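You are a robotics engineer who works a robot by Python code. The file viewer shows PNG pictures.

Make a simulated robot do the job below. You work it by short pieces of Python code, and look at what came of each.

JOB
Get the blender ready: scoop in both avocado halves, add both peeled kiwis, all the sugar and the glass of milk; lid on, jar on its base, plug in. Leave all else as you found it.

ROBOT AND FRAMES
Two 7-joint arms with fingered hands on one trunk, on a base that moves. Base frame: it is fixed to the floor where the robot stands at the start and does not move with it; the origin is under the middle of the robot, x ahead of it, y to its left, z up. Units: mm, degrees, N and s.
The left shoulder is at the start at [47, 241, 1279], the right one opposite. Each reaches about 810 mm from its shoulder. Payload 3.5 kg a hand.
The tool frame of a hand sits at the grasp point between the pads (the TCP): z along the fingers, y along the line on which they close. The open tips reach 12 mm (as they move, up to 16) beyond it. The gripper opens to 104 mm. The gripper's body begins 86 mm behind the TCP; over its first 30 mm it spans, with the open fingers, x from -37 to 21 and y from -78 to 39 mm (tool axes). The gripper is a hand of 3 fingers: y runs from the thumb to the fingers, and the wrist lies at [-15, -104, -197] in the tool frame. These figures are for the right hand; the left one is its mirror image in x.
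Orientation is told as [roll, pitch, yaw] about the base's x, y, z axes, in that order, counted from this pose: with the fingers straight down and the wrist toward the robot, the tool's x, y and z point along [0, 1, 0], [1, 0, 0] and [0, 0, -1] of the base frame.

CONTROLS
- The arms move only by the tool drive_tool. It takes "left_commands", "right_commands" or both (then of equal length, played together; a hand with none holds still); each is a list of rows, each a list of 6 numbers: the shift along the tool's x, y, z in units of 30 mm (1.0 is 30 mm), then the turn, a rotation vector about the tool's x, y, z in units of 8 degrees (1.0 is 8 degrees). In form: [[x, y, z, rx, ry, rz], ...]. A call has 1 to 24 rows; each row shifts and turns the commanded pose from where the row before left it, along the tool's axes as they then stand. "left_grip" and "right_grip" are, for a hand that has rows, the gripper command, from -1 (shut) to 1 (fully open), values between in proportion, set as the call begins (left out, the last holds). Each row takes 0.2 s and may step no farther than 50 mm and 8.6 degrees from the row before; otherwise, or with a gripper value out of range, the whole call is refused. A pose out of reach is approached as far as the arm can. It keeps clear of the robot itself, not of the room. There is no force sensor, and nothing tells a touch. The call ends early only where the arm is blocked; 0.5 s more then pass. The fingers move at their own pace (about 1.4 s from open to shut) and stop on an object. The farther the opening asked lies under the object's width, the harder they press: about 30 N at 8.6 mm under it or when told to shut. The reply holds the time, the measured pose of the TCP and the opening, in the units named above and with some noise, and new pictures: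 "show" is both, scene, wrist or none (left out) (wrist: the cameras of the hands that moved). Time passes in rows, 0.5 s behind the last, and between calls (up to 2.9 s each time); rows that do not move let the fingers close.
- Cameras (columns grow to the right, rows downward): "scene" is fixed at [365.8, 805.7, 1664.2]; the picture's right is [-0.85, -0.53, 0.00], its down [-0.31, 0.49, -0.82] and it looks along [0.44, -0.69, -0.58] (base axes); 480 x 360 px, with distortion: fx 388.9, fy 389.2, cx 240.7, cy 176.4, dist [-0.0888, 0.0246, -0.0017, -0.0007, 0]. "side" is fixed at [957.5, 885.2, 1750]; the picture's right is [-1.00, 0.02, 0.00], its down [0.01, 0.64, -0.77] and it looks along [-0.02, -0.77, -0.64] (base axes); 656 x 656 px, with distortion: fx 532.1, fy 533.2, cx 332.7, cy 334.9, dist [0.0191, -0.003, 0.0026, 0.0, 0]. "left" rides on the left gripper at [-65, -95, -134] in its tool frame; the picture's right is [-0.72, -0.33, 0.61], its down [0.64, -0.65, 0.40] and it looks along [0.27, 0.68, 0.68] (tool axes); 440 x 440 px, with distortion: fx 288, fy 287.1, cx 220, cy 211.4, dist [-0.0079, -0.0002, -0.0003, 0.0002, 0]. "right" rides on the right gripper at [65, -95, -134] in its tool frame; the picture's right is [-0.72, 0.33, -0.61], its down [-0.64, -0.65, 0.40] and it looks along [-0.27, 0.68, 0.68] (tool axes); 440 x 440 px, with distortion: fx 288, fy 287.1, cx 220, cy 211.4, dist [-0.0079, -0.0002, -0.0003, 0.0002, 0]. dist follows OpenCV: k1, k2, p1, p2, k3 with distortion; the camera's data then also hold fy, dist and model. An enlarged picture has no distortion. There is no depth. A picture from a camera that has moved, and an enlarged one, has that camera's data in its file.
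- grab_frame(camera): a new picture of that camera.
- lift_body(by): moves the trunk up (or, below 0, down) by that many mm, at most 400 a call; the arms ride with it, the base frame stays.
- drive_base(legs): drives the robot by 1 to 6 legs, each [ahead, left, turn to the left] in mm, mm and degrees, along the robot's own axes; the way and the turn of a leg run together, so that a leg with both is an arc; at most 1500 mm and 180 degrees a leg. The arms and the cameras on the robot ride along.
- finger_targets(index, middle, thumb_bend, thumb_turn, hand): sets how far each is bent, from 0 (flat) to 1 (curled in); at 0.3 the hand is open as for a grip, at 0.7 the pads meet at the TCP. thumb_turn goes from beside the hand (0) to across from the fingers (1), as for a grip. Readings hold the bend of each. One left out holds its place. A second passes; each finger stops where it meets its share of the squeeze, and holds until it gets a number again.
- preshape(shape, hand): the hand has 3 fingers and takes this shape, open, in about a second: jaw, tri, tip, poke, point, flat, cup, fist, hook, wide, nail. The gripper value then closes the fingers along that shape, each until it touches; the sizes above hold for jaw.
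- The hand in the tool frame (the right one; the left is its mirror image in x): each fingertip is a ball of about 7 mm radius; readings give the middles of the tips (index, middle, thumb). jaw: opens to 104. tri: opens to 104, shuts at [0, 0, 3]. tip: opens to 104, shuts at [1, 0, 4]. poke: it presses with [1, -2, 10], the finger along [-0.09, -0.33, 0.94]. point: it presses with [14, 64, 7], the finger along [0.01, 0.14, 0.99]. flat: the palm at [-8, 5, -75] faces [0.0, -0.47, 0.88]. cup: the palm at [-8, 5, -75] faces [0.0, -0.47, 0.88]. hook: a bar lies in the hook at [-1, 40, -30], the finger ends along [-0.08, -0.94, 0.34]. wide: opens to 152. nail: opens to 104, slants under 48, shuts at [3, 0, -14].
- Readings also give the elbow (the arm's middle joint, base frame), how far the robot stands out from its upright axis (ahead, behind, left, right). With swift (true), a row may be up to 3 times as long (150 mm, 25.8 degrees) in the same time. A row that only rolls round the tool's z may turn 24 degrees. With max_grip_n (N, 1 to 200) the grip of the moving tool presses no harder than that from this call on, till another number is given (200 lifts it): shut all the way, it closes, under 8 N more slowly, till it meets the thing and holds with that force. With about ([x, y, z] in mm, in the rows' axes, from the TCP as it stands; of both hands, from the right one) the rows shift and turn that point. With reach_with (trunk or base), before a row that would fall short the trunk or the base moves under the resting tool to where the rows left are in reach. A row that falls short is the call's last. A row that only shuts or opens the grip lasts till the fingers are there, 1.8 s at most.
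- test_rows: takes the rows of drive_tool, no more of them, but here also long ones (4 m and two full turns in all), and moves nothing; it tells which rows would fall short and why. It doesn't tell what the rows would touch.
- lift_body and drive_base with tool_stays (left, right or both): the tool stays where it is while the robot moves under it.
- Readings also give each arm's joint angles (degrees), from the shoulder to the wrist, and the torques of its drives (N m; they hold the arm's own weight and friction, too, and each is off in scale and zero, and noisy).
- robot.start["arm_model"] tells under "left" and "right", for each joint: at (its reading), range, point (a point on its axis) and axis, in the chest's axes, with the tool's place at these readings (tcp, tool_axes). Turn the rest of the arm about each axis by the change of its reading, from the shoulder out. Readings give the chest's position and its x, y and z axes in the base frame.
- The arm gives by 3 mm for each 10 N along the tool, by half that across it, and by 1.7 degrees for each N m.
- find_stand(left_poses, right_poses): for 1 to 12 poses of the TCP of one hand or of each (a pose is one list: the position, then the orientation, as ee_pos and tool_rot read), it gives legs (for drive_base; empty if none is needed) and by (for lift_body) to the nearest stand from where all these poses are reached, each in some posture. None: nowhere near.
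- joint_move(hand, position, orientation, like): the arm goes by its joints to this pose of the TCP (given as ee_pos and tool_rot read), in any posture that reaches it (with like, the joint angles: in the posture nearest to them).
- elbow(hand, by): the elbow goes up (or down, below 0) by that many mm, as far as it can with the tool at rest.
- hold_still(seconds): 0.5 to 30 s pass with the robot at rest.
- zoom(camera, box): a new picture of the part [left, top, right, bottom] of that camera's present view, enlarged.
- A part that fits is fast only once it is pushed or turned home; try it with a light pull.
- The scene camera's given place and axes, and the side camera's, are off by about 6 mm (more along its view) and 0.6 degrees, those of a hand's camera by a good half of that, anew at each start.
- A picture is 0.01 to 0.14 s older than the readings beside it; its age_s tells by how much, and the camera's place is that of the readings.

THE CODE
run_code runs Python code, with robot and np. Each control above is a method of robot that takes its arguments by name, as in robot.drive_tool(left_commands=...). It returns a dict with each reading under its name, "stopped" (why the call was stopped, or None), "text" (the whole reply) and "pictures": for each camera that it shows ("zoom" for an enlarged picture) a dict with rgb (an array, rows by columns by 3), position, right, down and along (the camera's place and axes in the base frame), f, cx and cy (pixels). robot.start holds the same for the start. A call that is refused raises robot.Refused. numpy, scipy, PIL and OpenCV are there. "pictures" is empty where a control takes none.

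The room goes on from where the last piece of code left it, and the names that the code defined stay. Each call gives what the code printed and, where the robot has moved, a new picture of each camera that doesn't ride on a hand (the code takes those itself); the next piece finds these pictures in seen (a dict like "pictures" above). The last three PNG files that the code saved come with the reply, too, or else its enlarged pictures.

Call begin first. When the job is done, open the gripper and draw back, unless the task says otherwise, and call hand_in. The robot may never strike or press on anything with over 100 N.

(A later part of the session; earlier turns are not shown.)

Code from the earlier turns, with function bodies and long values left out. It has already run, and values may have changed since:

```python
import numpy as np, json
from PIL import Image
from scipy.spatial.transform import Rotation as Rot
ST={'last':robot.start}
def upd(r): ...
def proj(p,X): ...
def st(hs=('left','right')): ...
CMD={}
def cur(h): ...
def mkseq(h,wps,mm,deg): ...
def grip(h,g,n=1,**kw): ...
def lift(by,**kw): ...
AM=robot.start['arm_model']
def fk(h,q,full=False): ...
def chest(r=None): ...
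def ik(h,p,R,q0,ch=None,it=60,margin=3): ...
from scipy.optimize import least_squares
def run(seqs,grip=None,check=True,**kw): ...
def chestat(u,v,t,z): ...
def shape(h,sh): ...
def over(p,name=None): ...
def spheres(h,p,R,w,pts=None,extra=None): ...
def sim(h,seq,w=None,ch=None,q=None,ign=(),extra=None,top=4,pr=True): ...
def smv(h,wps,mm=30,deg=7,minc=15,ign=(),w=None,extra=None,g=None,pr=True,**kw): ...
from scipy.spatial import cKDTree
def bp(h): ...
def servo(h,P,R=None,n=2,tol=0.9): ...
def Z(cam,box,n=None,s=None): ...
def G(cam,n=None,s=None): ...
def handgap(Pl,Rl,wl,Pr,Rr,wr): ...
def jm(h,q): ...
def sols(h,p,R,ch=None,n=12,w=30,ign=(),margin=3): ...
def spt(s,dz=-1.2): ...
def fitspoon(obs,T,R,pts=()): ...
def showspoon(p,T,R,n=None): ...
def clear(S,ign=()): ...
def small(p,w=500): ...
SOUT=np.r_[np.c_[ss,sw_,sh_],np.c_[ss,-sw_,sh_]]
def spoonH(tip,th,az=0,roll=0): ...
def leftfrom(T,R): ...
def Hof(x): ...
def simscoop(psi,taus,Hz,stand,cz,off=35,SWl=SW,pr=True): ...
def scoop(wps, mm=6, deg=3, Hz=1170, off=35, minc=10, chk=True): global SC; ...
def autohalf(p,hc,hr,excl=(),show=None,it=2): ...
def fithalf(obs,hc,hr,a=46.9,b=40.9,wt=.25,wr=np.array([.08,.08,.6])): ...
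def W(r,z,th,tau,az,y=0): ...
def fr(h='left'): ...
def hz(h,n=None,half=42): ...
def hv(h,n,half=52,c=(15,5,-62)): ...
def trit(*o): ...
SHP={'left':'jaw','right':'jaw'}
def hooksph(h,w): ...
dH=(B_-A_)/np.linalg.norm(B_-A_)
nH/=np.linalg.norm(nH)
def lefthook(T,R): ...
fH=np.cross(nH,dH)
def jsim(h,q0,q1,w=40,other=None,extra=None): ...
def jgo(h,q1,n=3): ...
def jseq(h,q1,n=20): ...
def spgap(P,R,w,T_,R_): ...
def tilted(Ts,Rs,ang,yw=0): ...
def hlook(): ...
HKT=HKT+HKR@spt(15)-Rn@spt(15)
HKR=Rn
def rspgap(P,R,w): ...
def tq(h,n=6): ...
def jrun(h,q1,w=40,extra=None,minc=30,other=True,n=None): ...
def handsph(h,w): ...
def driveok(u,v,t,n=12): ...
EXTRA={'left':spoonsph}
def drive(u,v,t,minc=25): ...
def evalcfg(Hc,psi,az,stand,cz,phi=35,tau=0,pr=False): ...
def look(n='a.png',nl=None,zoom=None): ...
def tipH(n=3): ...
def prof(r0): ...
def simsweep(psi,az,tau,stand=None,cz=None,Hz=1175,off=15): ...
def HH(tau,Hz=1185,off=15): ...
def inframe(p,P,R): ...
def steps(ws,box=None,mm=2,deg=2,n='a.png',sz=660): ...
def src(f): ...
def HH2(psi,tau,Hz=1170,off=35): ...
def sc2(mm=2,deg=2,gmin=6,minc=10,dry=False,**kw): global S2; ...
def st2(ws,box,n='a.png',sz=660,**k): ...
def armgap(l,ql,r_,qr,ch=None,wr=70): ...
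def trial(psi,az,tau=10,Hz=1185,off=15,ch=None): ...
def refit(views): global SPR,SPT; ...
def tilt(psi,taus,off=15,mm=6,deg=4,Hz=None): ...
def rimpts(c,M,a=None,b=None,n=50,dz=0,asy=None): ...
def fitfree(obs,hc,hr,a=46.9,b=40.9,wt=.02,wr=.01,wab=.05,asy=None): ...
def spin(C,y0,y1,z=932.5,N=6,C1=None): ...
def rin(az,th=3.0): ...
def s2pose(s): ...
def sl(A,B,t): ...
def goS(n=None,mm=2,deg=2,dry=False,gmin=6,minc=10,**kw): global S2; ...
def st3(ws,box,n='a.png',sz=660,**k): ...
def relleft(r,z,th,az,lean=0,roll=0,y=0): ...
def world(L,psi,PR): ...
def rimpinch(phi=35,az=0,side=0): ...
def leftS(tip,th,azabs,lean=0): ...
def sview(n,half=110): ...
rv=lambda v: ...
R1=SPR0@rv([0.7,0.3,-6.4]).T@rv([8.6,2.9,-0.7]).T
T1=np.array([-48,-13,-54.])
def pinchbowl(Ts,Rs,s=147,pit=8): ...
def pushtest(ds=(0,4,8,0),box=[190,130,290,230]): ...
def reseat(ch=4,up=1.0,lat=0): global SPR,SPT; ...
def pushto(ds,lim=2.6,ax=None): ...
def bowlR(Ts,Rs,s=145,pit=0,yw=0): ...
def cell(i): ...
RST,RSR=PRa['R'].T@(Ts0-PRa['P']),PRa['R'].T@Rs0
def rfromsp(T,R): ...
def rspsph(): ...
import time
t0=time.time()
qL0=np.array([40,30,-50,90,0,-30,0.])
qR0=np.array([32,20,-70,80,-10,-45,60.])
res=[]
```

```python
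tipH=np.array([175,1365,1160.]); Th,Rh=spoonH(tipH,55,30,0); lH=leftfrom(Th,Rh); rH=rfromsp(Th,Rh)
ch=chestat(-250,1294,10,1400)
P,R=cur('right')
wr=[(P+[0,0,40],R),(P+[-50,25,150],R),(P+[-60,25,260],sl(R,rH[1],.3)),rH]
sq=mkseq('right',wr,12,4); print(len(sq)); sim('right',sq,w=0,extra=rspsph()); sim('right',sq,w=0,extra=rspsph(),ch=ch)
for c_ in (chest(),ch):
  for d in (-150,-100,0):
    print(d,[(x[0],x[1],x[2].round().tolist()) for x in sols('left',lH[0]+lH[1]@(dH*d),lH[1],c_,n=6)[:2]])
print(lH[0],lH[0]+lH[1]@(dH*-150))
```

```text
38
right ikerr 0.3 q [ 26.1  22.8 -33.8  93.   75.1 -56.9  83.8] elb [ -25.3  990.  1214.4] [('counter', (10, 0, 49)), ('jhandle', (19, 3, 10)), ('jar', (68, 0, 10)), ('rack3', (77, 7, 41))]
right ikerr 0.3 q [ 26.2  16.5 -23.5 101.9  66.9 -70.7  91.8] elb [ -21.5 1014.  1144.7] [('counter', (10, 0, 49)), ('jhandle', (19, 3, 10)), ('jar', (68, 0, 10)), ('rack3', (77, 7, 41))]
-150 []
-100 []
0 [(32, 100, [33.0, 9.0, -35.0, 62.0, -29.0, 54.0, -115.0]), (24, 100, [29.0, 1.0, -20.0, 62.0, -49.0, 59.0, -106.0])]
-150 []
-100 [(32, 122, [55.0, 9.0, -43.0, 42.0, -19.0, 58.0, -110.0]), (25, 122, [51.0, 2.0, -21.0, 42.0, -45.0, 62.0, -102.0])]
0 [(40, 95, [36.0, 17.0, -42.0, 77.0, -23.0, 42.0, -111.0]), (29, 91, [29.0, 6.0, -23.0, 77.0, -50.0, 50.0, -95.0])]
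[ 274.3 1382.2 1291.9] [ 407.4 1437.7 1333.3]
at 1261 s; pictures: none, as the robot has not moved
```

```python
for cz in (1400,1360):
 ch=chestat(-250,1294,10,cz)
 for tipH,th,az,ro in (([150,1350,1160.],55,45,0),([150,1350,1160.],45,50,0),([150,1350,1160.],65,45,-10),([130,1350,1150.],55,35,0)):
  Th,Rh=spoonH(tipH,th,az,ro); lH=leftfrom(Th,Rh); rH=rfromsp(Th,Rh)
  wr=[(P+[0,0,40],R),(P+[-50,35,150],R),(P+[-60,35,260],sl(R,rH[1],.3)),rH]
  print('--',cz,tipH,th,az,ro); sim('right',mkseq('right',wr,12,4),w=0,extra=rspsph(),ch=ch,ign=('counter',),top=2)
  print([[(x[0],x[1],x[2].round().tolist()) for x in sols('left',lH[0]+lH[1]@(dH*d),lH[1],ch,n=6)[:1]] for d in (-130,0)])
```

```text
-- 1400 [150, 1350, 1160.0] 55 45 0
right ikerr 0.3 q [ 29.8  16.5 -23.2  95.7  78.3 -80.5  78.7] elb [  -5.9 1017.  1154.5] [('jhandle', (19, 3, 10)), ('jar', (68, 0, 10))]
[[(40, 122, [41.0, 17.0, -34.0, 71.0, -24.0, 35.0, -110.0])], [(38, 99, [21.0, 15.0, -33.0, 96.0, -34.0, 24.0, -112.0])]]
-- 1400 [150, 1350, 1160.0] 45 50 0
right ikerr 0.3 q [ 30.5  18.6 -25.8  92.3  87.  -74.9  64.8] elb [  -3.1 1007.7 1158.3] [('jhandle', (19, 3, 10)), ('jar', (68, 0, 10))]
[[(46, 140, [39.0, 23.0, -35.0, 85.0, -27.0, 25.0, -115.0])], [(39, 113, [19.0, 16.0, -33.0, 102.0, -41.0, 19.0, -117.0])]]
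-- 1400 [150, 1350, 1160.0] 65 45 -10
right ikerr 0.3 q [ 33.6  11.2 -20.3  83.5  82.5 -91.3  79.9] elb [   8.5 1046.  1161.4] [('jhandle', (19, 3, 10)), ('jar', (68, 0, 10))]
[[(45, 116, [41.0, 22.0, -41.0, 73.0, -17.0, 23.0, -107.0])], [(44, 109, [24.0, 21.0, -41.0, 100.0, -27.0, 6.0, -108.0])]]
-- 1400 [130, 1350, 1150.0] 55 35 0
right ikerr 0.3 q [ 20.6  19.4 -23.1 108.4  70.1 -72.4  89.2] elb [ -45.4  995.  1135.7] [('jhandle', (19, 3, 10)), ('jar', (68, 0, 10))]
[[(38, 120, [46.0, 15.0, -40.0, 62.0, -21.0, 46.0, -110.0])], [(41, 89, [25.0, 18.0, -38.0, 92.0, -28.0, 32.0, -112.0])]]
-- 1360 [150, 1350, 1160.0] 55 45 0
right ikerr 0.3 q [ 31.3  11.4 -16.5 100.9  74.3 -89.5  84.2] elb [   1.6 1041.5 1112. ] [('jhandle', (19, 3, 10)), ('jar', (68, 0, 10))]
[[(45, 109, [45.0, 22.0, -39.0, 79.0, -18.0, 28.0, -110.0])], [(41, 88, [26.0, 21.0, -38.0, 103.0, -28.0, 15.0, -112.0])]]
-- 1360 [150, 1350, 1160.0] 45 50 0
right ikerr 0.3 q [ 31.3  14.  -18.6  98.   82.  -83.1  71.5] elb [   2.4 1029.2 1113.9] [('jhandle', (19, 3, 10)), ('jar', (68, 0, 10))]
[[(51, 130, [45.0, 28.0, -41.0, 91.0, -19.0, 18.0, -115.0])], [(35, 101, [26.0, 22.0, -39.0, 109.0, -34.0, 10.0, -117.0])]]
-- 1360 [150, 1350, 1160.0] 65 45 -10
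right ikerr 0.3 q [ 34.8   6.8 -13.8  89.5  78.5 -98.8  86.3] elb [  14.1 1067.  1120.3] [('jhandle', (19, 3, 10)), ('jar', (68, 0, 10))]
[[(51, 109, [46.0, 28.0, -47.0, 81.0, -8.0, 16.0, -108.0])], [(37, 99, [30.0, 25.0, -45.0, 107.0, -19.0, -2.0, -111.0])]]
-- 1360 [130, 1350, 1150.0] 55 35 0
right ikerr 0.3 q [ 22.1  13.3 -16.5 113.7  66.4 -83.1  93.6] elb [ -38.5 1024.9 1090. ] [('jhandle', (19, 3, 10)), ('jar', (68, 0, 10))]
[[(43, 112, [50.0, 20.0, -45.0, 70.0, -15.0, 38.0, -109.0])], [(44, 80, [30.0, 23.0, -42.0, 100.0, -23.0, 24.0, -111.0])]]
at 1261 s; pictures: none, as the robot has not moved
```

```python
ch=chestat(-250,1294,10,1400)
Th,Rh=spoonH([150,1350,1160.],60,40,0); lH=leftfrom(Th,Rh); rH=rfromsp(Th,Rh)
qA=sols('left',lH[0]+lH[1]@(dH*-130),lH[1],ch,n=8)[0][2]; print(qA)
SHP['left']='jaw'
Pl,Rl=cur('left'); smv('left',[(Pl+[-20,0,150],Rl)],20,5,w=36)
def jrun(h,q1,w=40,extra=None,minc=30,other=True,n=None):
    q0=np.array(ST['last'][h+'_joint angles'],float); n=n or int(np.abs(q0-q1).sum()/9)+3
    sq=jseq(h,q1,n); e,b,q=sim(h,sq,w=w,extra=extra); o='left' if h=='right' else 'right'
    O=spheres(o,*cur(o),max(3,ST['last'][o+'_gripper_width']),extra=EXTRA[o]() if EXTRA.get(o) else None); mg=999
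    for p_,r_ in sq:
        S=spheres(h,p_,r_,w,extra=extra); mg=min(mg,(np.linalg.norm(S[:,None,:3]-O[None,:,:3],axis=2)-S[:,3:4]-O[None,:,3]).min())
    print('other',round(mg),'end',sq[-1][0])
    if b[0][1][0]<minc or mg<20 or e>3: raise RuntimeError('jrun')
    run({h:sq})
EXTRA['right']=rspsph
jrun('left',qA,w=36); st(['left'])
```

```text
[  46.8   15.5  -40.8   58.9  -14.3   42.3 -112. ]
left ikerr 0.0 q [ 58.2  24.1 -45.7  88.4  57.5 -98.   38. ] elb [ -39.1 1685.7 1325.4] [('rack3', (73, 0, 16)), ('rack2', (77, 0, 19)), ('rack4', (82, 0, 14)), ('rack1', (96, 0, 32))]
  dev left [-6.2  0.4  1.9] 1.4
left ikerr 0.0 q [ 41.4   6.5 -20.1  58.9 -43.5  47.8 -97.9] elb [ -59.6 1600.  1249.8] [('rack0', (178, 48, 45)), ('rack2', (178, 48, 38)), ('rack3', (178, 48, 38)), ('rack1', (179, 48, 43))]
other 158 end [ 354.6 1462.5 1378. ]
  dev left [-6.7 -1.   4.7] 1.0
  dev left [-9.4  0.9  3.1] 1.1
  dev left [-9.9  0.8  4.7] 0.9
t 1274.5 base [-249.9 1294.     9.9] chest [-247.1 1298.2 1460.2] trunk [-554.0, 200.0]
left [ 344.7 1463.3 1382.7] rpy [173.3  26.7 -56. ] w 36.6 jaw q [ 39.6   6.9 -19.4  62.3 -44.5  47.5 -97. ] elb [ -68.5 1602.8 1242.5]
at 1275 s; pictures: scene, side
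```

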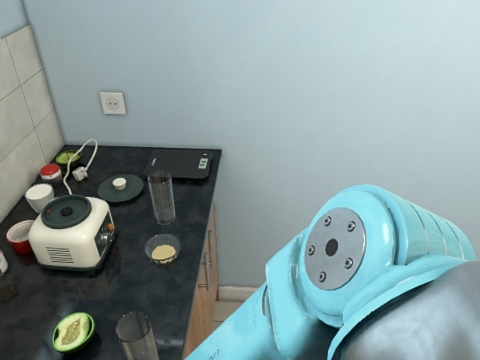

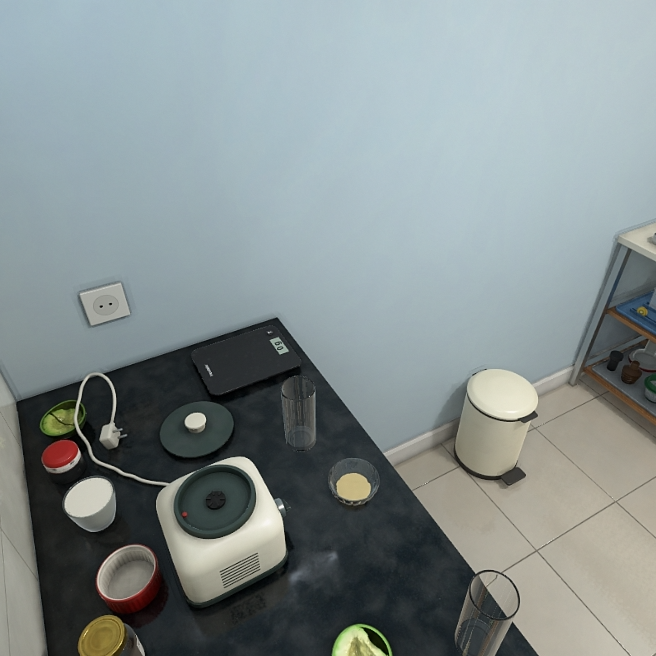

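```python
CMD.pop('left',None)
P,R=cur('right')
smv('right',[(P+[-5,5,35],R)],5,3,w=0,extra=rspsph(),ign=('counter',)); fr('right')
a=Z('right',[0,70,320,390]); i1=small(showspoon(a,a['P']+a['R']@RST,a['R']@RSR),660)
smv('right',[(P+[-55,40,150],R),(P+[-65,40,250],sl(R,rH[1],.3)),rH],12,4,w=0,extra=rspsph()); fr('right')
a=Z('right',[0,70,320,390]); i2=small(showspoon(a,a['P']+a['R']@RST,a['R']@RSR),660)
Image.fromarray(np.hstack([i1,i2])).save('a.png'); st()
```

```text
right ikerr 0.1 q [ 33.1  12.8 -71.5  74.3  -6.1 -54.7 108.1] elb [ -12.5 1054.1 1211.8] [('jhandle', (20, 0, 10)), ('jar', (69, 0, 10)), ('rack3', (80, 7, 41)), ('board9', (81, 0, 12))]
  dev right [-0.2  1.   3.4] 0.5
0.0 [[7.2, 5.3, 4.8], [-11.8, 3.6, 4.1], [-0.4, -8.2, 2.5]] [0.71, 0.71, 0.7, 1.0]
right ikerr 0.3 q [ 27.5  20.6 -30.4  90.1  79.  -71.   78.5] elb [ -20.3 1000.  1214.7] [('jhandle', (31, 0, 10)), ('counter', (46, 0, 49)), ('rack3', (68, 4, 41)), ('rack2', (70, 5, 41))]
0.0 [[7.2, 5.3, 4.8], [-10.5, 2.7, 4.0], [1.0, -7.4, 3.8]] [0.71, 0.71, 0.7, 1.0]
t 1283.8 base [-250.  1293.9    9.9] chest [-247.1 1298.1 1460.2] trunk [-554.0, 200.0]
left [ 344.9 1463.4 1383. ] rpy [173.3  26.7 -56.1] w 36.6 jaw q [ 39.6   6.9 -19.4  62.3 -44.5  47.5 -97. ] elb [ -66.7 1602.3 1244.5]
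right [ 170.8 1365.8 1168.3] rpy [85.4 55.4 25.8] w 0.0 jaw q [ 27.7  20.8 -30.6  89.9  79.8 -70.8  78.4] elb [ -16.9  999.8 1216.6]
at 1284 s; pictures: scene, side, a.png
```

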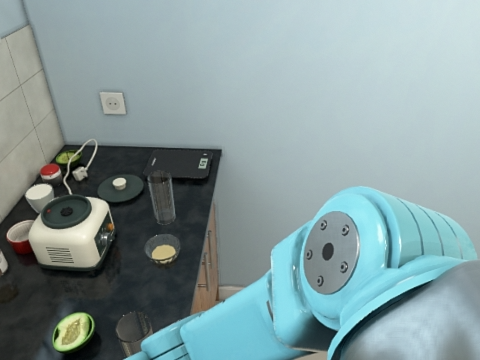

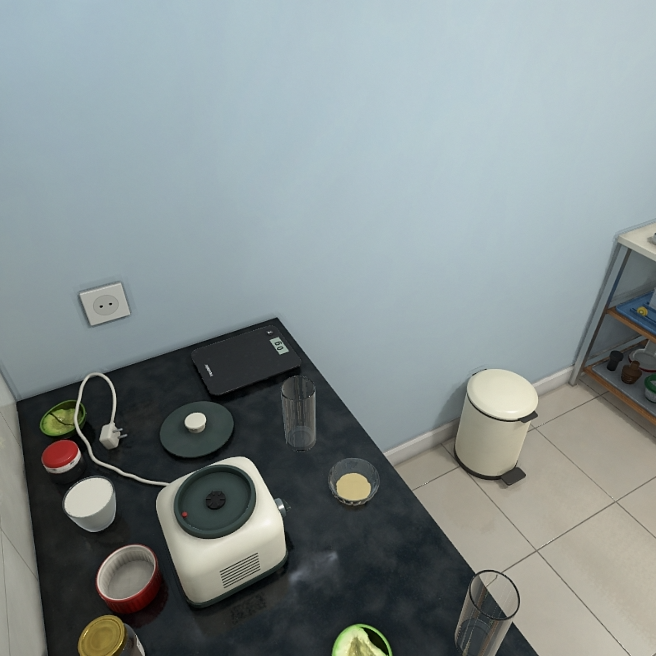

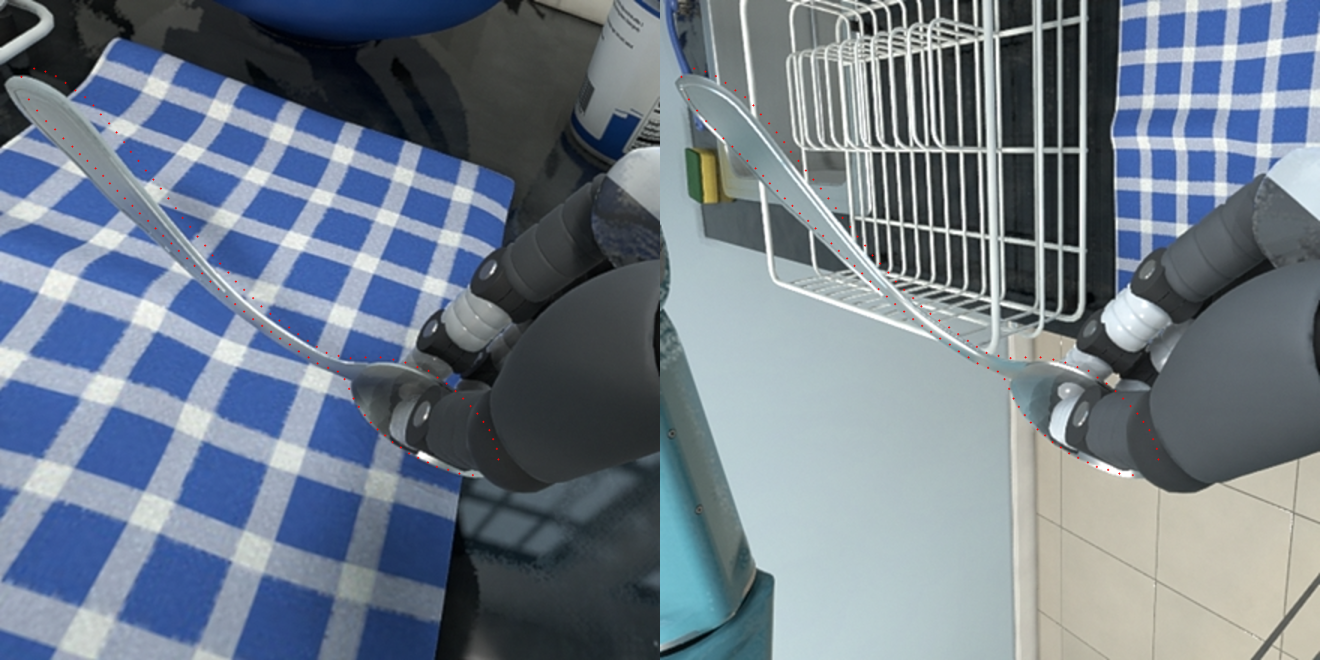

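```python
lift(-60,tool_stays='right'); shape('left','hook'); SHP['left']='hook'; grip('left',-0.2,3,max_grip_n=200); fr('left')
a=G('right'); Ts,Rs=a['P']+a['R']@RST,a['R']@RSR
lH=leftfrom(Ts,Rs); Pe=lH[0]+lH[1]@(dH*-115)
print(spgap(Pe,lH[1],16,Ts,Rs)); smv('left',[(Pe,lH[1])],8,4,w=16); servo('left',Pe,n=1)
PRa=Z('right',[0,70,320,390]); showspoon(PRa,Ts,Rs,'a.png'); PLc=G('left',s=2); showspoon(PLc,Ts,Rs,'b.png'); st()
```

```text
16.0 [[-7.4, 7.3, -37.5], [11.4, 10.0, -32.8], [-48.5, 48.7, -41.6]] [0.84, 0.82, 0.78, 0.13]
(31.3, 34)
left ikerr 0.1 q [ 38.3   5.7 -19.3  63.2 -46.4  46.  -96.5] elb [ -68.3 1595.2 1177. ] [('rack0', (107, 2, 44)), ('rack1', (109, 2, 43)), ('rack2', (109, 2, 38)), ('rack3', (110, 2, 38))]
at [ 348.9 1452.2 1306.5] err [ 0.6 -0.7  0.1]
t 1290.3 base [-249.9 1294.     9.9] chest [-242.5 1299.6 1401.8] trunk [-494.0, 260.0]
left [ 349.  1452.3 1306.3] rpy [171.8  27.7 -56.3] w 16.0 hook q [ 38.5   5.4 -19.1  62.8 -46.3  46.2 -97. ] elb [ -68.5 1593.7 1177.8]
right [ 170.3 1366.9 1168.4] rpy [85.  55.3 25.7] w 0.0 jaw q [ 32.2  23.3 -30.2  98.6  80.5 -74.1  89. ] elb [   0.5  990.8 1170.7]
at 1290 s; pictures: scene, side, a.png, b.png
```

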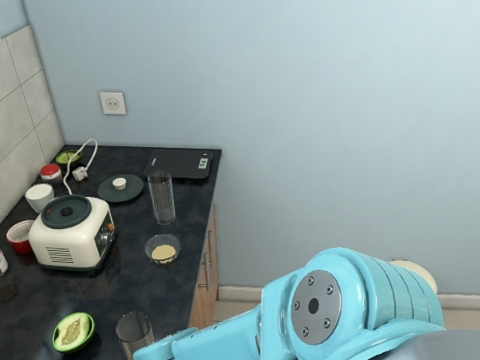

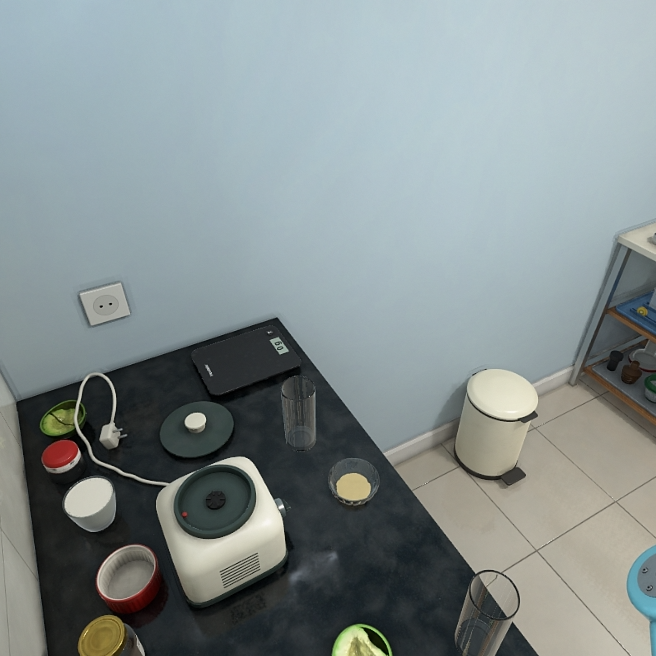

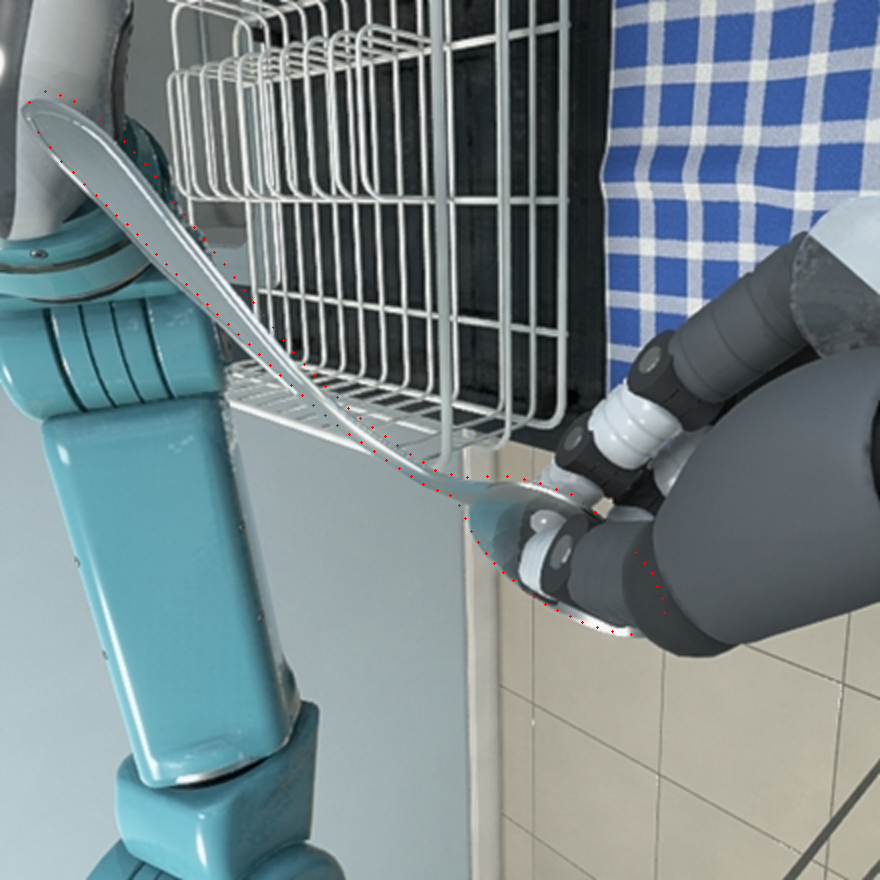

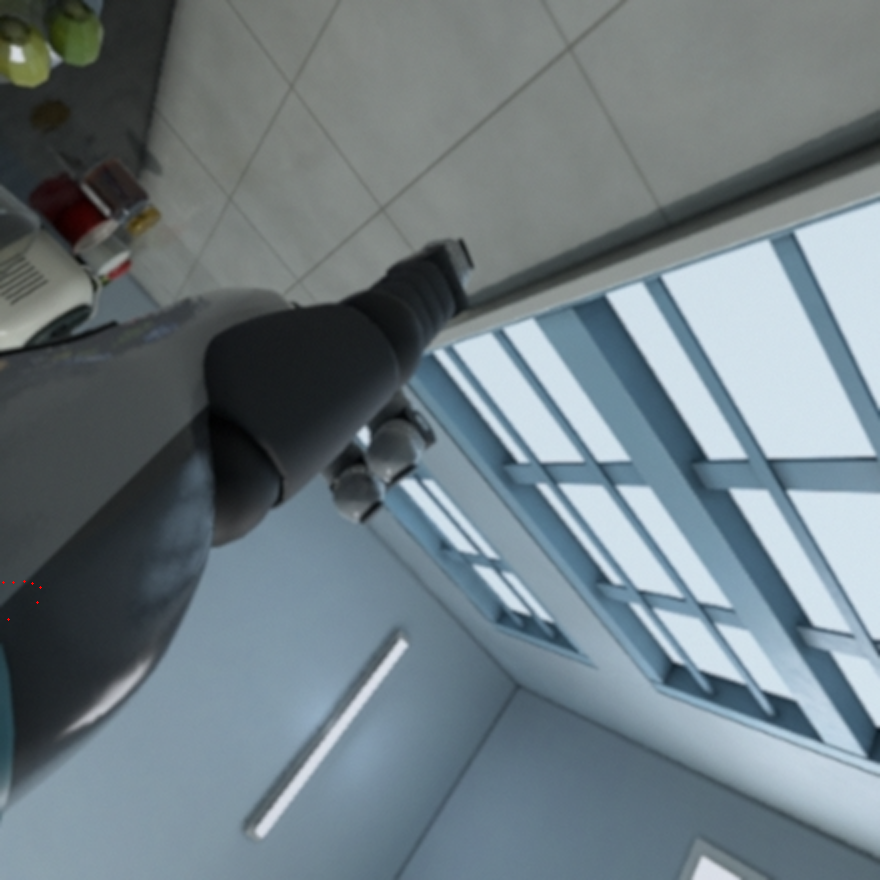

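```python
Q1=np.array([(24,115),(50,152),(100,203),(160,267),(215,318),(270,368),(330,419),(400,470),(450,497),(50,98),(95,122),(140,170),(195,236),(255,314),(315,383),(375,434),(435,470),(480,483),(520,485),(560,496),(595,514),(469,520),(486,555),(516,582),(570,616),(620,635)],float)
a=PRa
def rot_about_pinch(x):
    R_=Rot.from_rotvec(np.radians(x[:3])).as_matrix(); c=np.array([-1.5,0,3.5]); return c+R_@(RST-c)+x[3:],R_@RSR
def f(x):
    T_,R_=rot_about_pinch(x); T_,R_=a['P']+a['R']@T_,a['R']@R_; X=T_+SOUT@R_.T; uv=proj(a,X); d,i=cKDTree(uv).query(Q1,k=2); A,B=uv[i[:,0]],uv[i[:,1]]; e=B-A; L=np.linalg.norm(e,axis=1)+1e-9
    dist=np.where(np.abs(i[:,0]-i[:,1])==1,np.abs((Q1-A)[:,0]*e[:,1]-(Q1-A)[:,1]*e[:,0])/L,d[:,0])
    return np.r_[dist*.2,(proj(a,T_+R_@spt(0,-.7))-[26,105])*.4,x[:3]*.2,x[3:]*1.]
s=least_squares(f,np.zeros(6),loss='soft_l1',diff_step=None); print(s.x.round(2)); T_,R_=rot_about_pinch(s.x); print(T_-RST); RST,RSR=T_,R_
Ts,Rs=a['P']+a['R']@RST,a['R']@RSR
Pl,Rl=leftfrom(Ts,Rs); OFL=cur('left')[0]-bp('left')[0]; print(OFL); Pr,Rr=a['P'],a['R']
way=[]
for d in(-100,-85,-70,-55,-40,-28,-16,-8,0):
    c=[(min(spgap(Pl+Rl@(dH*d+nH*n_+fH*f_),Rl,16,Ts,Rs)[0],7),-abs(n_)-abs(f_),n_,f_) for n_ in(-8,-6,-4,-2,0,2,4,6,8) for f_ in (-4,-2,0,2,4)]; g_,_,n_,f_=max(c)
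    P_=Pl+Rl@(dH*d+nH*n_+fH*f_); print(d,n_,f_,g_,spgap(Pl+Rl@(dH*d),Rl,16,Ts,Rs),handgap(P_,Rl,16,Pr,Rr,2)); way.append((P_+OFL,Rl))
print(HKT,HKR.round(2).tolist(),(Rl.T@Rs@(spt(45)-spt(15))/30).round(2),dH.round(2))
```

```text
[-1.5 -0.1 -0.6 -0.5 -0.1 -0.1]
[-0.4 -1.3 -0.2]
[ 0.2  0.9 -1. ]
-100 0 0 7 (19.5, 34) (123.5, (np.int64(36), np.int64(9)))
-85 0 0 7 (10.0, 34) (111.2, (np.int64(36), np.int64(9)))
-70 -6 2 7 (3.4, 34) (97.4, (np.int64(34), np.int64(9)))
-55 -2 4 0.2 (-1.2, 19) (83.1, (np.int64(34), np.int64(9)))
-40 -2 0 -0.5 (-1.4, 34) (69.9, (np.int64(34), np.int64(9)))
-28 -4 4 -0.3 (-0.9, 9) (57.1, (np.int64(34), np.int64(9)))
-16 0 -4 -0.1 (-0.9, 23) (49.1, (np.int64(33), np.int64(7)))
-8 -2 2 -0.1 (-1.8, 23) (40.0, (np.int64(33), np.int64(6)))
0 -4 4 0.2 (-2.2, 33) (31.5, (np.int64(33), np.int64(6)))
[-37.2  -3.5 -56.2] [[0.79, 0.05, 0.61], [0.23, 0.9, -0.37], [-0.56, 0.43, 0.7]] [ 0.9  0.2 -0.4] [ 0.9  0.1 -0.3]
at 1290 s; pictures: none, as the robot has not moved
```

```python
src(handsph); S=handsph('left',16); 
for i in range(len(S)): print(i,S[i].round(0).tolist(),end='; ')
print(); print([ (T1+R1@spt(s)).round().tolist() for s in (0,15,30,45,60,75,90)]); print([ (HKT+HKR@spt(s)).round().tolist() for s in (0,15,30,45,60,75,90)])
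```

```text
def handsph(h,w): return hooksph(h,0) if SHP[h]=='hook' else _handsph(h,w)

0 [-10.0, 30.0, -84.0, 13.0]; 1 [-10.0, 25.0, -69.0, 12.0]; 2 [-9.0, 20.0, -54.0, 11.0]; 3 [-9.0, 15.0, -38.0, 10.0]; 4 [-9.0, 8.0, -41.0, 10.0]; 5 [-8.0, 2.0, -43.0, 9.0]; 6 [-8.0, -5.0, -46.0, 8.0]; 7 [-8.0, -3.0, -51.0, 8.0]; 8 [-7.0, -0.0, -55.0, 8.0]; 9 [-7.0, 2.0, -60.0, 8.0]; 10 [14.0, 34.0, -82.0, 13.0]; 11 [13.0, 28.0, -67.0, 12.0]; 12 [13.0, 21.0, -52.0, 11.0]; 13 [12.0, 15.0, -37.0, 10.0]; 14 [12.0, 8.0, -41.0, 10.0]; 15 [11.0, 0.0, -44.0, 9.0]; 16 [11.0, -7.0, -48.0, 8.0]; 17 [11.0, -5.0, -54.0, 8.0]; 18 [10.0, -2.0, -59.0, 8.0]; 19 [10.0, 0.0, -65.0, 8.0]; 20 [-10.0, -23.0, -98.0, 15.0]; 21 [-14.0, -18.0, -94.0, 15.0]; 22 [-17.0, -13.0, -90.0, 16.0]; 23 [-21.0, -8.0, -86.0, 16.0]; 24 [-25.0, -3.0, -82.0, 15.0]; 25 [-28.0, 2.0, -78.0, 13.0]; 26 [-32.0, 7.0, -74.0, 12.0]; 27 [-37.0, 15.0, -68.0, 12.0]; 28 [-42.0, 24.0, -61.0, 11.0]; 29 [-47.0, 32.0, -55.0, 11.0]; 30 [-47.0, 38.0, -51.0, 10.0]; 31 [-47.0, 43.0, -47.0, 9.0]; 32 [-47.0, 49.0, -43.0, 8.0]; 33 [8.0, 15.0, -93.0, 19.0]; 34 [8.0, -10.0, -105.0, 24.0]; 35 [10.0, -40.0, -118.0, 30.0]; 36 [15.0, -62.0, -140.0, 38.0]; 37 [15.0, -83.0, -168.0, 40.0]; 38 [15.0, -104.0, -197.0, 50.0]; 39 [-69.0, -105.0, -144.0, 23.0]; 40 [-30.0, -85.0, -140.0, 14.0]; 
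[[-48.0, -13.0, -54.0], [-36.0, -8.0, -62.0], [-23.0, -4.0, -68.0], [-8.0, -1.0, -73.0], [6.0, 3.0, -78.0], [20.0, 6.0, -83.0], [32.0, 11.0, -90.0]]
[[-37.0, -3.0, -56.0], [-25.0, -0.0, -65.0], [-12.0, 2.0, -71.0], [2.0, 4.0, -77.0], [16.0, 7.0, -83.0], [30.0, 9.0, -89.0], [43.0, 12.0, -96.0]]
at 1290 s; pictures: none, as the robot has not moved
```

```python
way=[(Pl+Rl@(dH*d-nH*n_)+OFL,Rl) for d,n_ in ((-90,8),(-60,8),(-30,7),(-4,6))]
smv('left',way,6,3,w=16); fr('left'); fr('right')
BXH=[0,20,330,350]; BXHL=[130,110,310,290]
showspoon(Z('right',BXH),Ts,Rs,'a.png'); showspoon(Z('left',BXHL),Ts,Rs,'b.png');
```

```text
left ikerr 0.1 q [ 19.7   6.  -23.1  87.2 -49.6  37.5 -97.6] elb [-149.8 1580.7 1123.8] [('rack0', (83, 16, 43)), ('rack1', (88, 11, 38)), ('rack2', (91, 7, 38)), ('rack3', (98, 4, 38))]
16.0 [[-7.4, 7.3, -37.5], [11.4, 10.0, -32.8], [-48.5, 48.7, -41.6]] [0.84, 0.82, 0.78, 0.13]
0.0 [[5.6, 5.2, 3.8], [-11.5, 3.8, 2.7], [1.0, -7.4, 3.8]] [0.71, 0.71, 0.7, 1.0]
at 1295 s; pictures: scene, side, a.png, b.png
```

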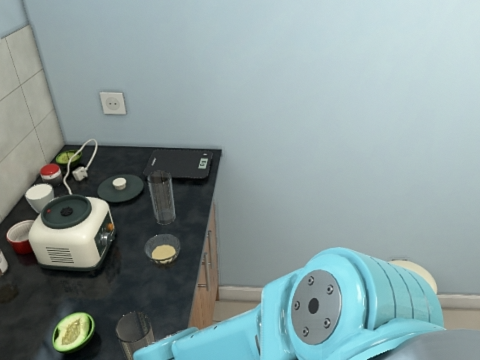

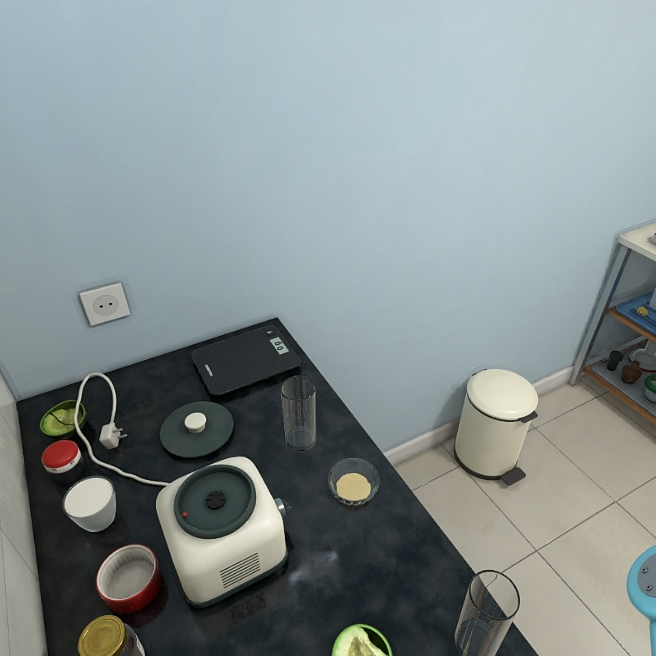

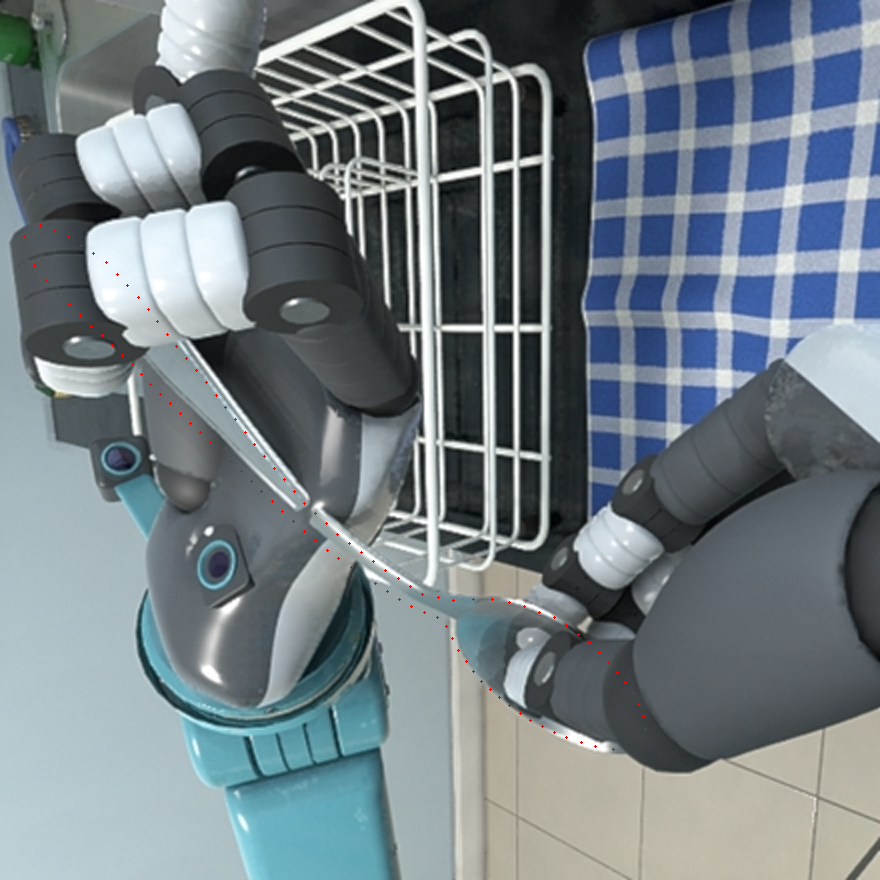

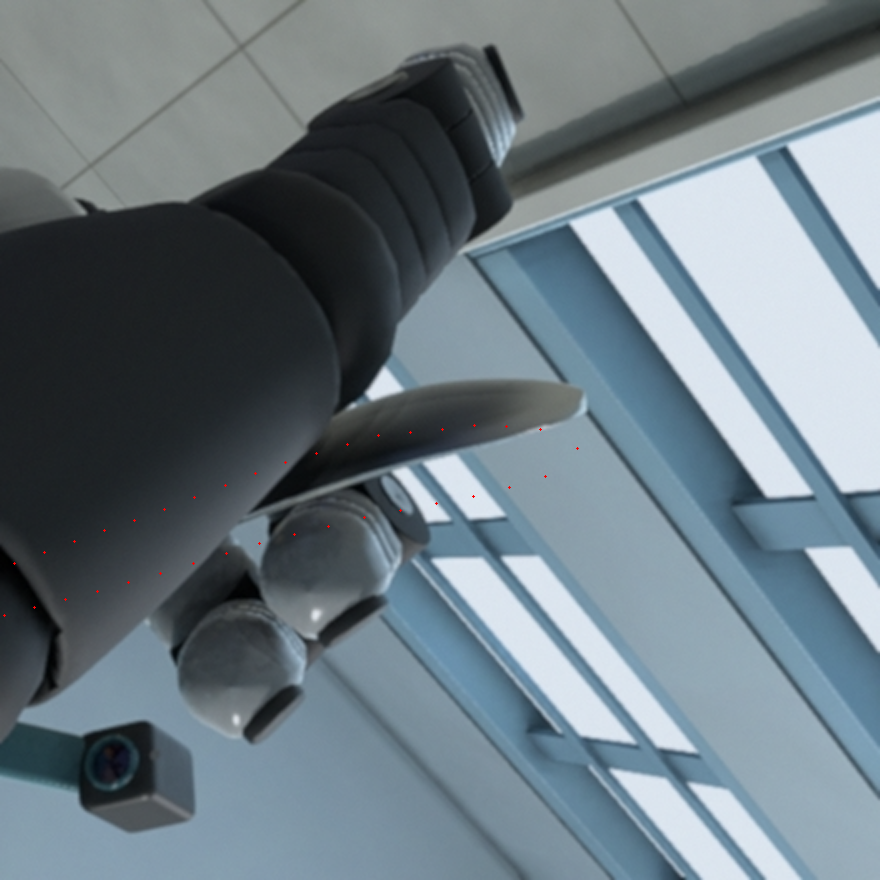

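```python
PRa=Z('right',BXH); PLc=Z('left',BXHL)
Q1=np.array([(150,360),(200,415),(250,465),(297,505),(345,545),(400,588),(440,610),(192,342),(240,405),(290,470),(330,513),(380,560),(430,590),(470,600),(520,602),(560,616),(455,635),(470,675),(500,703),(560,735),(600,749)],float)
Q2=np.array([(350,405),(420,385),(490,378),(560,383),(560,418),(480,444),(400,468),(320,495),(250,518)],float)
T_,R_,e=fitspoon([(PRa,Q1),(PLc,Q2)],Ts,Rs,pts=[(PLc,0,586,402),(PRa,118,458,610)]); print(e)
Lp,LR_=PLc['P'],PLc['R']; print('in left',[(LR_.T@(T_+R_@spt(s)-Lp)).round(1).tolist() for s in (0,15,30,45,60,75,90)],(LR_.T@R_).round(2).tolist())
print('in right',PRa['R'].T@(T_-PRa['P']),RST,PRa['R'].T@(T_+R_@[141,0,2.7]-PRa['P']))
Image.fromarray(np.hstack([small(showspoon(PRa,T_,R_),660),small(showspoon(PLc,T_,R_),660)])).save('a.png'); print(ST['last']['left_joint torques'],ST['last']['right_joint torques'])
```

```text
0.5783147454874754
in left [[-45.5, -10.4, -50.2], [-33.2, -6.4, -57.9], [-19.6, -3.1, -63.9], [-5.4, -0.2, -69.1], [8.8, 2.7, -74.4], [22.9, 5.7, -79.8], [35.9, 9.3, -86.6]] [[0.81, -0.03, 0.59], [0.27, 0.9, -0.33], [-0.53, 0.43, 0.73]]
in right [140.4  13.9  15.3] [139.   10.5  19.1] [ 0.7 -0.1  1.7]
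[10.04, -1.58, 1.25, 5.06, 0.46, 0.26, -0.19] [9.46, 0.35, 4.25, 2.75, 0.45, 0.52, -0.13]
at 1295 s; pictures: a.png
```

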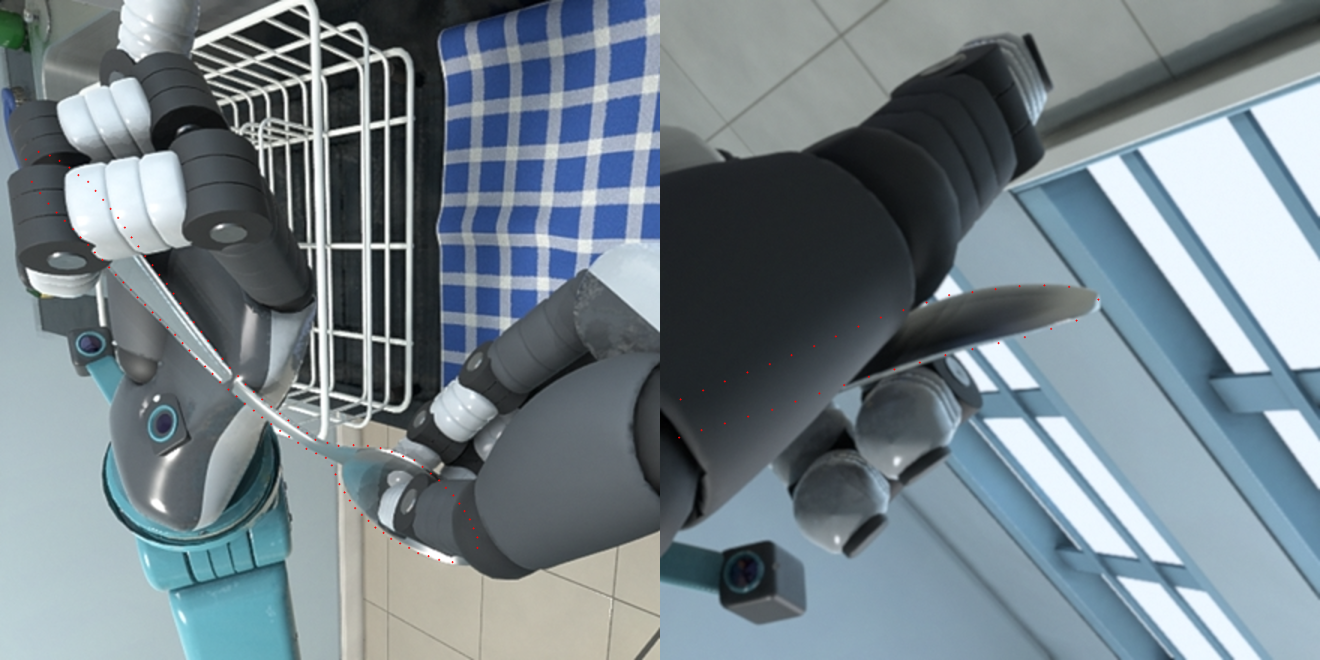

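```python
Ts,Rs=T_,R_
P,R=cur('left'); run({'left':mkseq('left',[(P+R@(dH*2+nH*2),R)],2,2)})
grip('left',-0.7,5,max_grip_n=200); fr('left')
i1=small(showspoon(Z('right',BXH),Ts,Rs),660); i3=small(showspoon(Z('left',BXHL),Ts,Rs),660)
grip('left',-1,12); upd(robot.hold_still(seconds=2)); fr('left'); fr('right')
i2=small(showspoon(Z('right',BXH),Ts,Rs),660); i4=small(showspoon(Z('left',BXHL),Ts,Rs),660)
Image.fromarray(np.vstack([np.hstack([i1,i2]),np.hstack([i3,i4])])).save('a.png'); print(ST['last']['left_joint torques'],ST['last']['right_joint torques'])
```

```text
5.5 [[-6.5, 2.6, -47.7], [9.6, 3.6, -44.8], [-48.5, 48.7, -41.6]] [0.92, 0.9, 0.77, 0.14]
0.2 [[-7.3, 0.3, -64.3], [10.0, -1.7, -68.5], [-48.5, 48.7, -41.6]] [1.0, 1.0, 0.77, 0.13]
0.0 [[5.6, 5.2, 3.8], [-10.1, 3.7, 3.1], [0.2, -6.7, 3.9]] [0.7, 0.71, 0.7, 1.0]
[9.23, -1.15, 1.3, 4.85, 0.31, 0.2, -0.15] [10.12, 0.61, 4.75, 3.11, 0.49, 0.74, -0.07]
at 1303 s; pictures: scene, side, a.png
```

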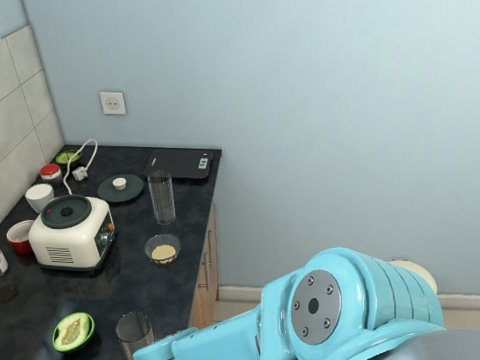

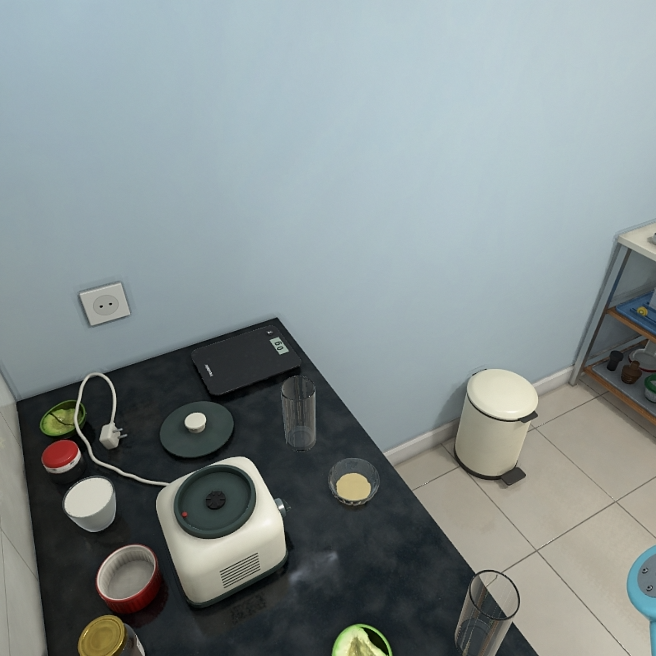

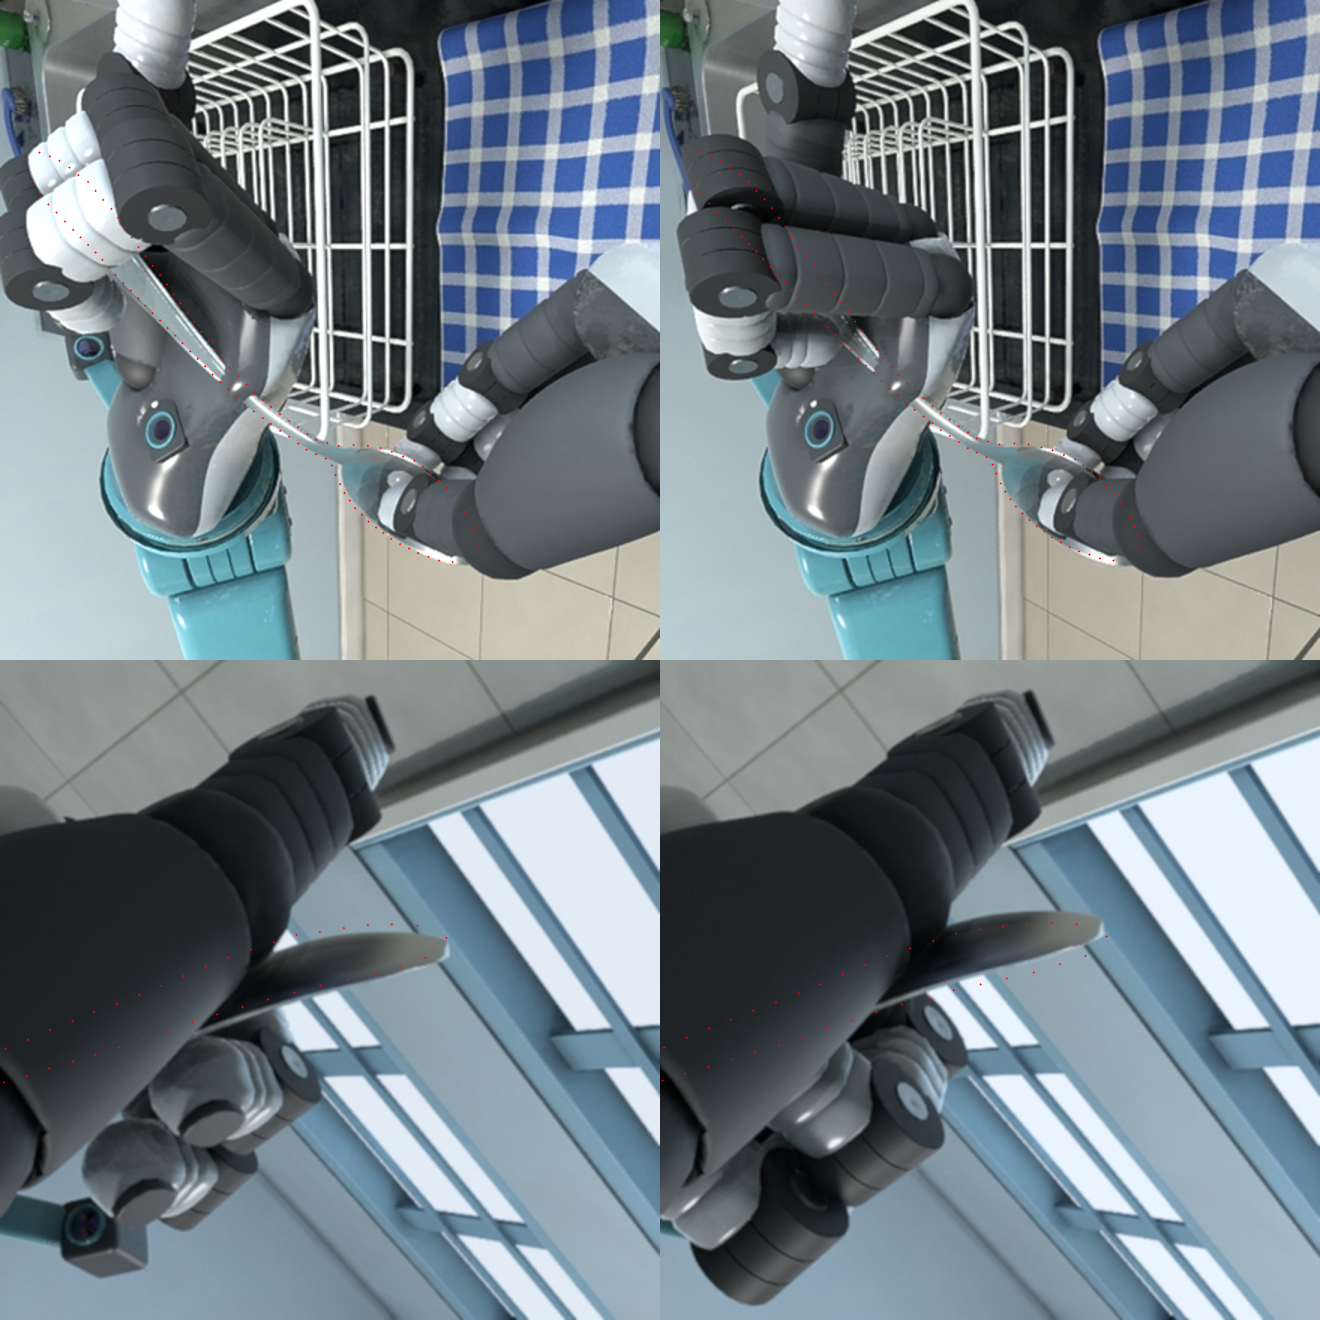

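```python
def ptest(ds,ax=None,box=[190,130,290,230],n='a.png',lim=99):
    p,R=cur('right'); ax=-Rs[:,0] if ax is None else ax; ims=[]
    for d in ds:
        run({'right':[(p+ax*d,R)]*3},check=False); L=ST['last']; F=force('right')-F0R
        print(d,'F',F.round(1),'along',(F@ax).round(1),'rel',round((bp('right')[0]-bp('left')[0])@ax,1),L['left_fingertips'],L['right_fingertips'][2])
        ims.append(small(over(Z('left',box)),330))
    Image.fromarray(np.hstack(ims)).save(n)
def force(h,r=None):
    r=r or ST['last']; q=np.array(r[h+'_joint angles'],float); P,T,pts,axs=fk(h,q,True); cp,cR=chest()
    J=np.cross(axs,(P-pts)/1000.); tq=np.array(r[h+'_joint torques'],float); W=np.array([.3,.3,.4,.5,1,1,1])
    return cR@np.linalg.lstsq(J*W[:,None],tq*W,rcond=None)[0]
F0R=force('right'); print(F0R)
ptest([0,3,6,9,0])
```

```text
[ 2.5 -9.3 13.1]
0 F [ 0.1  0.5 -0.5] along 0.1 rel -127.7 [[-7.3, 0.3, -64.3], [10.0, -1.7, -68.5], [-48.5, 48.7, -41.6]] [0.2, -6.7, 3.9]
3 F [2.2 2.3 1.1] along 3.3 rel -127.2 [[-7.3, 0.3, -64.3], [10.0, -1.7, -68.5], [-49.6, 48.0, -41.6]] [0.2, -6.7, 3.9]
6 F [3.7 4.4 1.9] along 5.8 rel -124.8 [[-7.3, 0.3, -64.3], [10.0, -1.7, -68.5], [-49.6, 48.0, -41.6]] [0.2, -6.7, 3.9]
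9 F [2.6 2.  1.7] along 3.6 rel -122.4 [[-7.3, 0.3, -64.3], [10.0, -1.7, -68.5], [-49.6, 48.0, -41.6]] [0.5, -6.0, 4.1]
  dev right [ 2.2 -0.4  2. ] 0.3
0 F [-3.4 -2.7 -1.9] along -4.7 rel -124.3 [[-7.3, -0.3, -64.2], [10.0, -1.7, -68.5], [-48.9, 48.2, -42.2]] [1.0, -5.9, 1.7]
at 1306 s; pictures: scene, side, a.png
```

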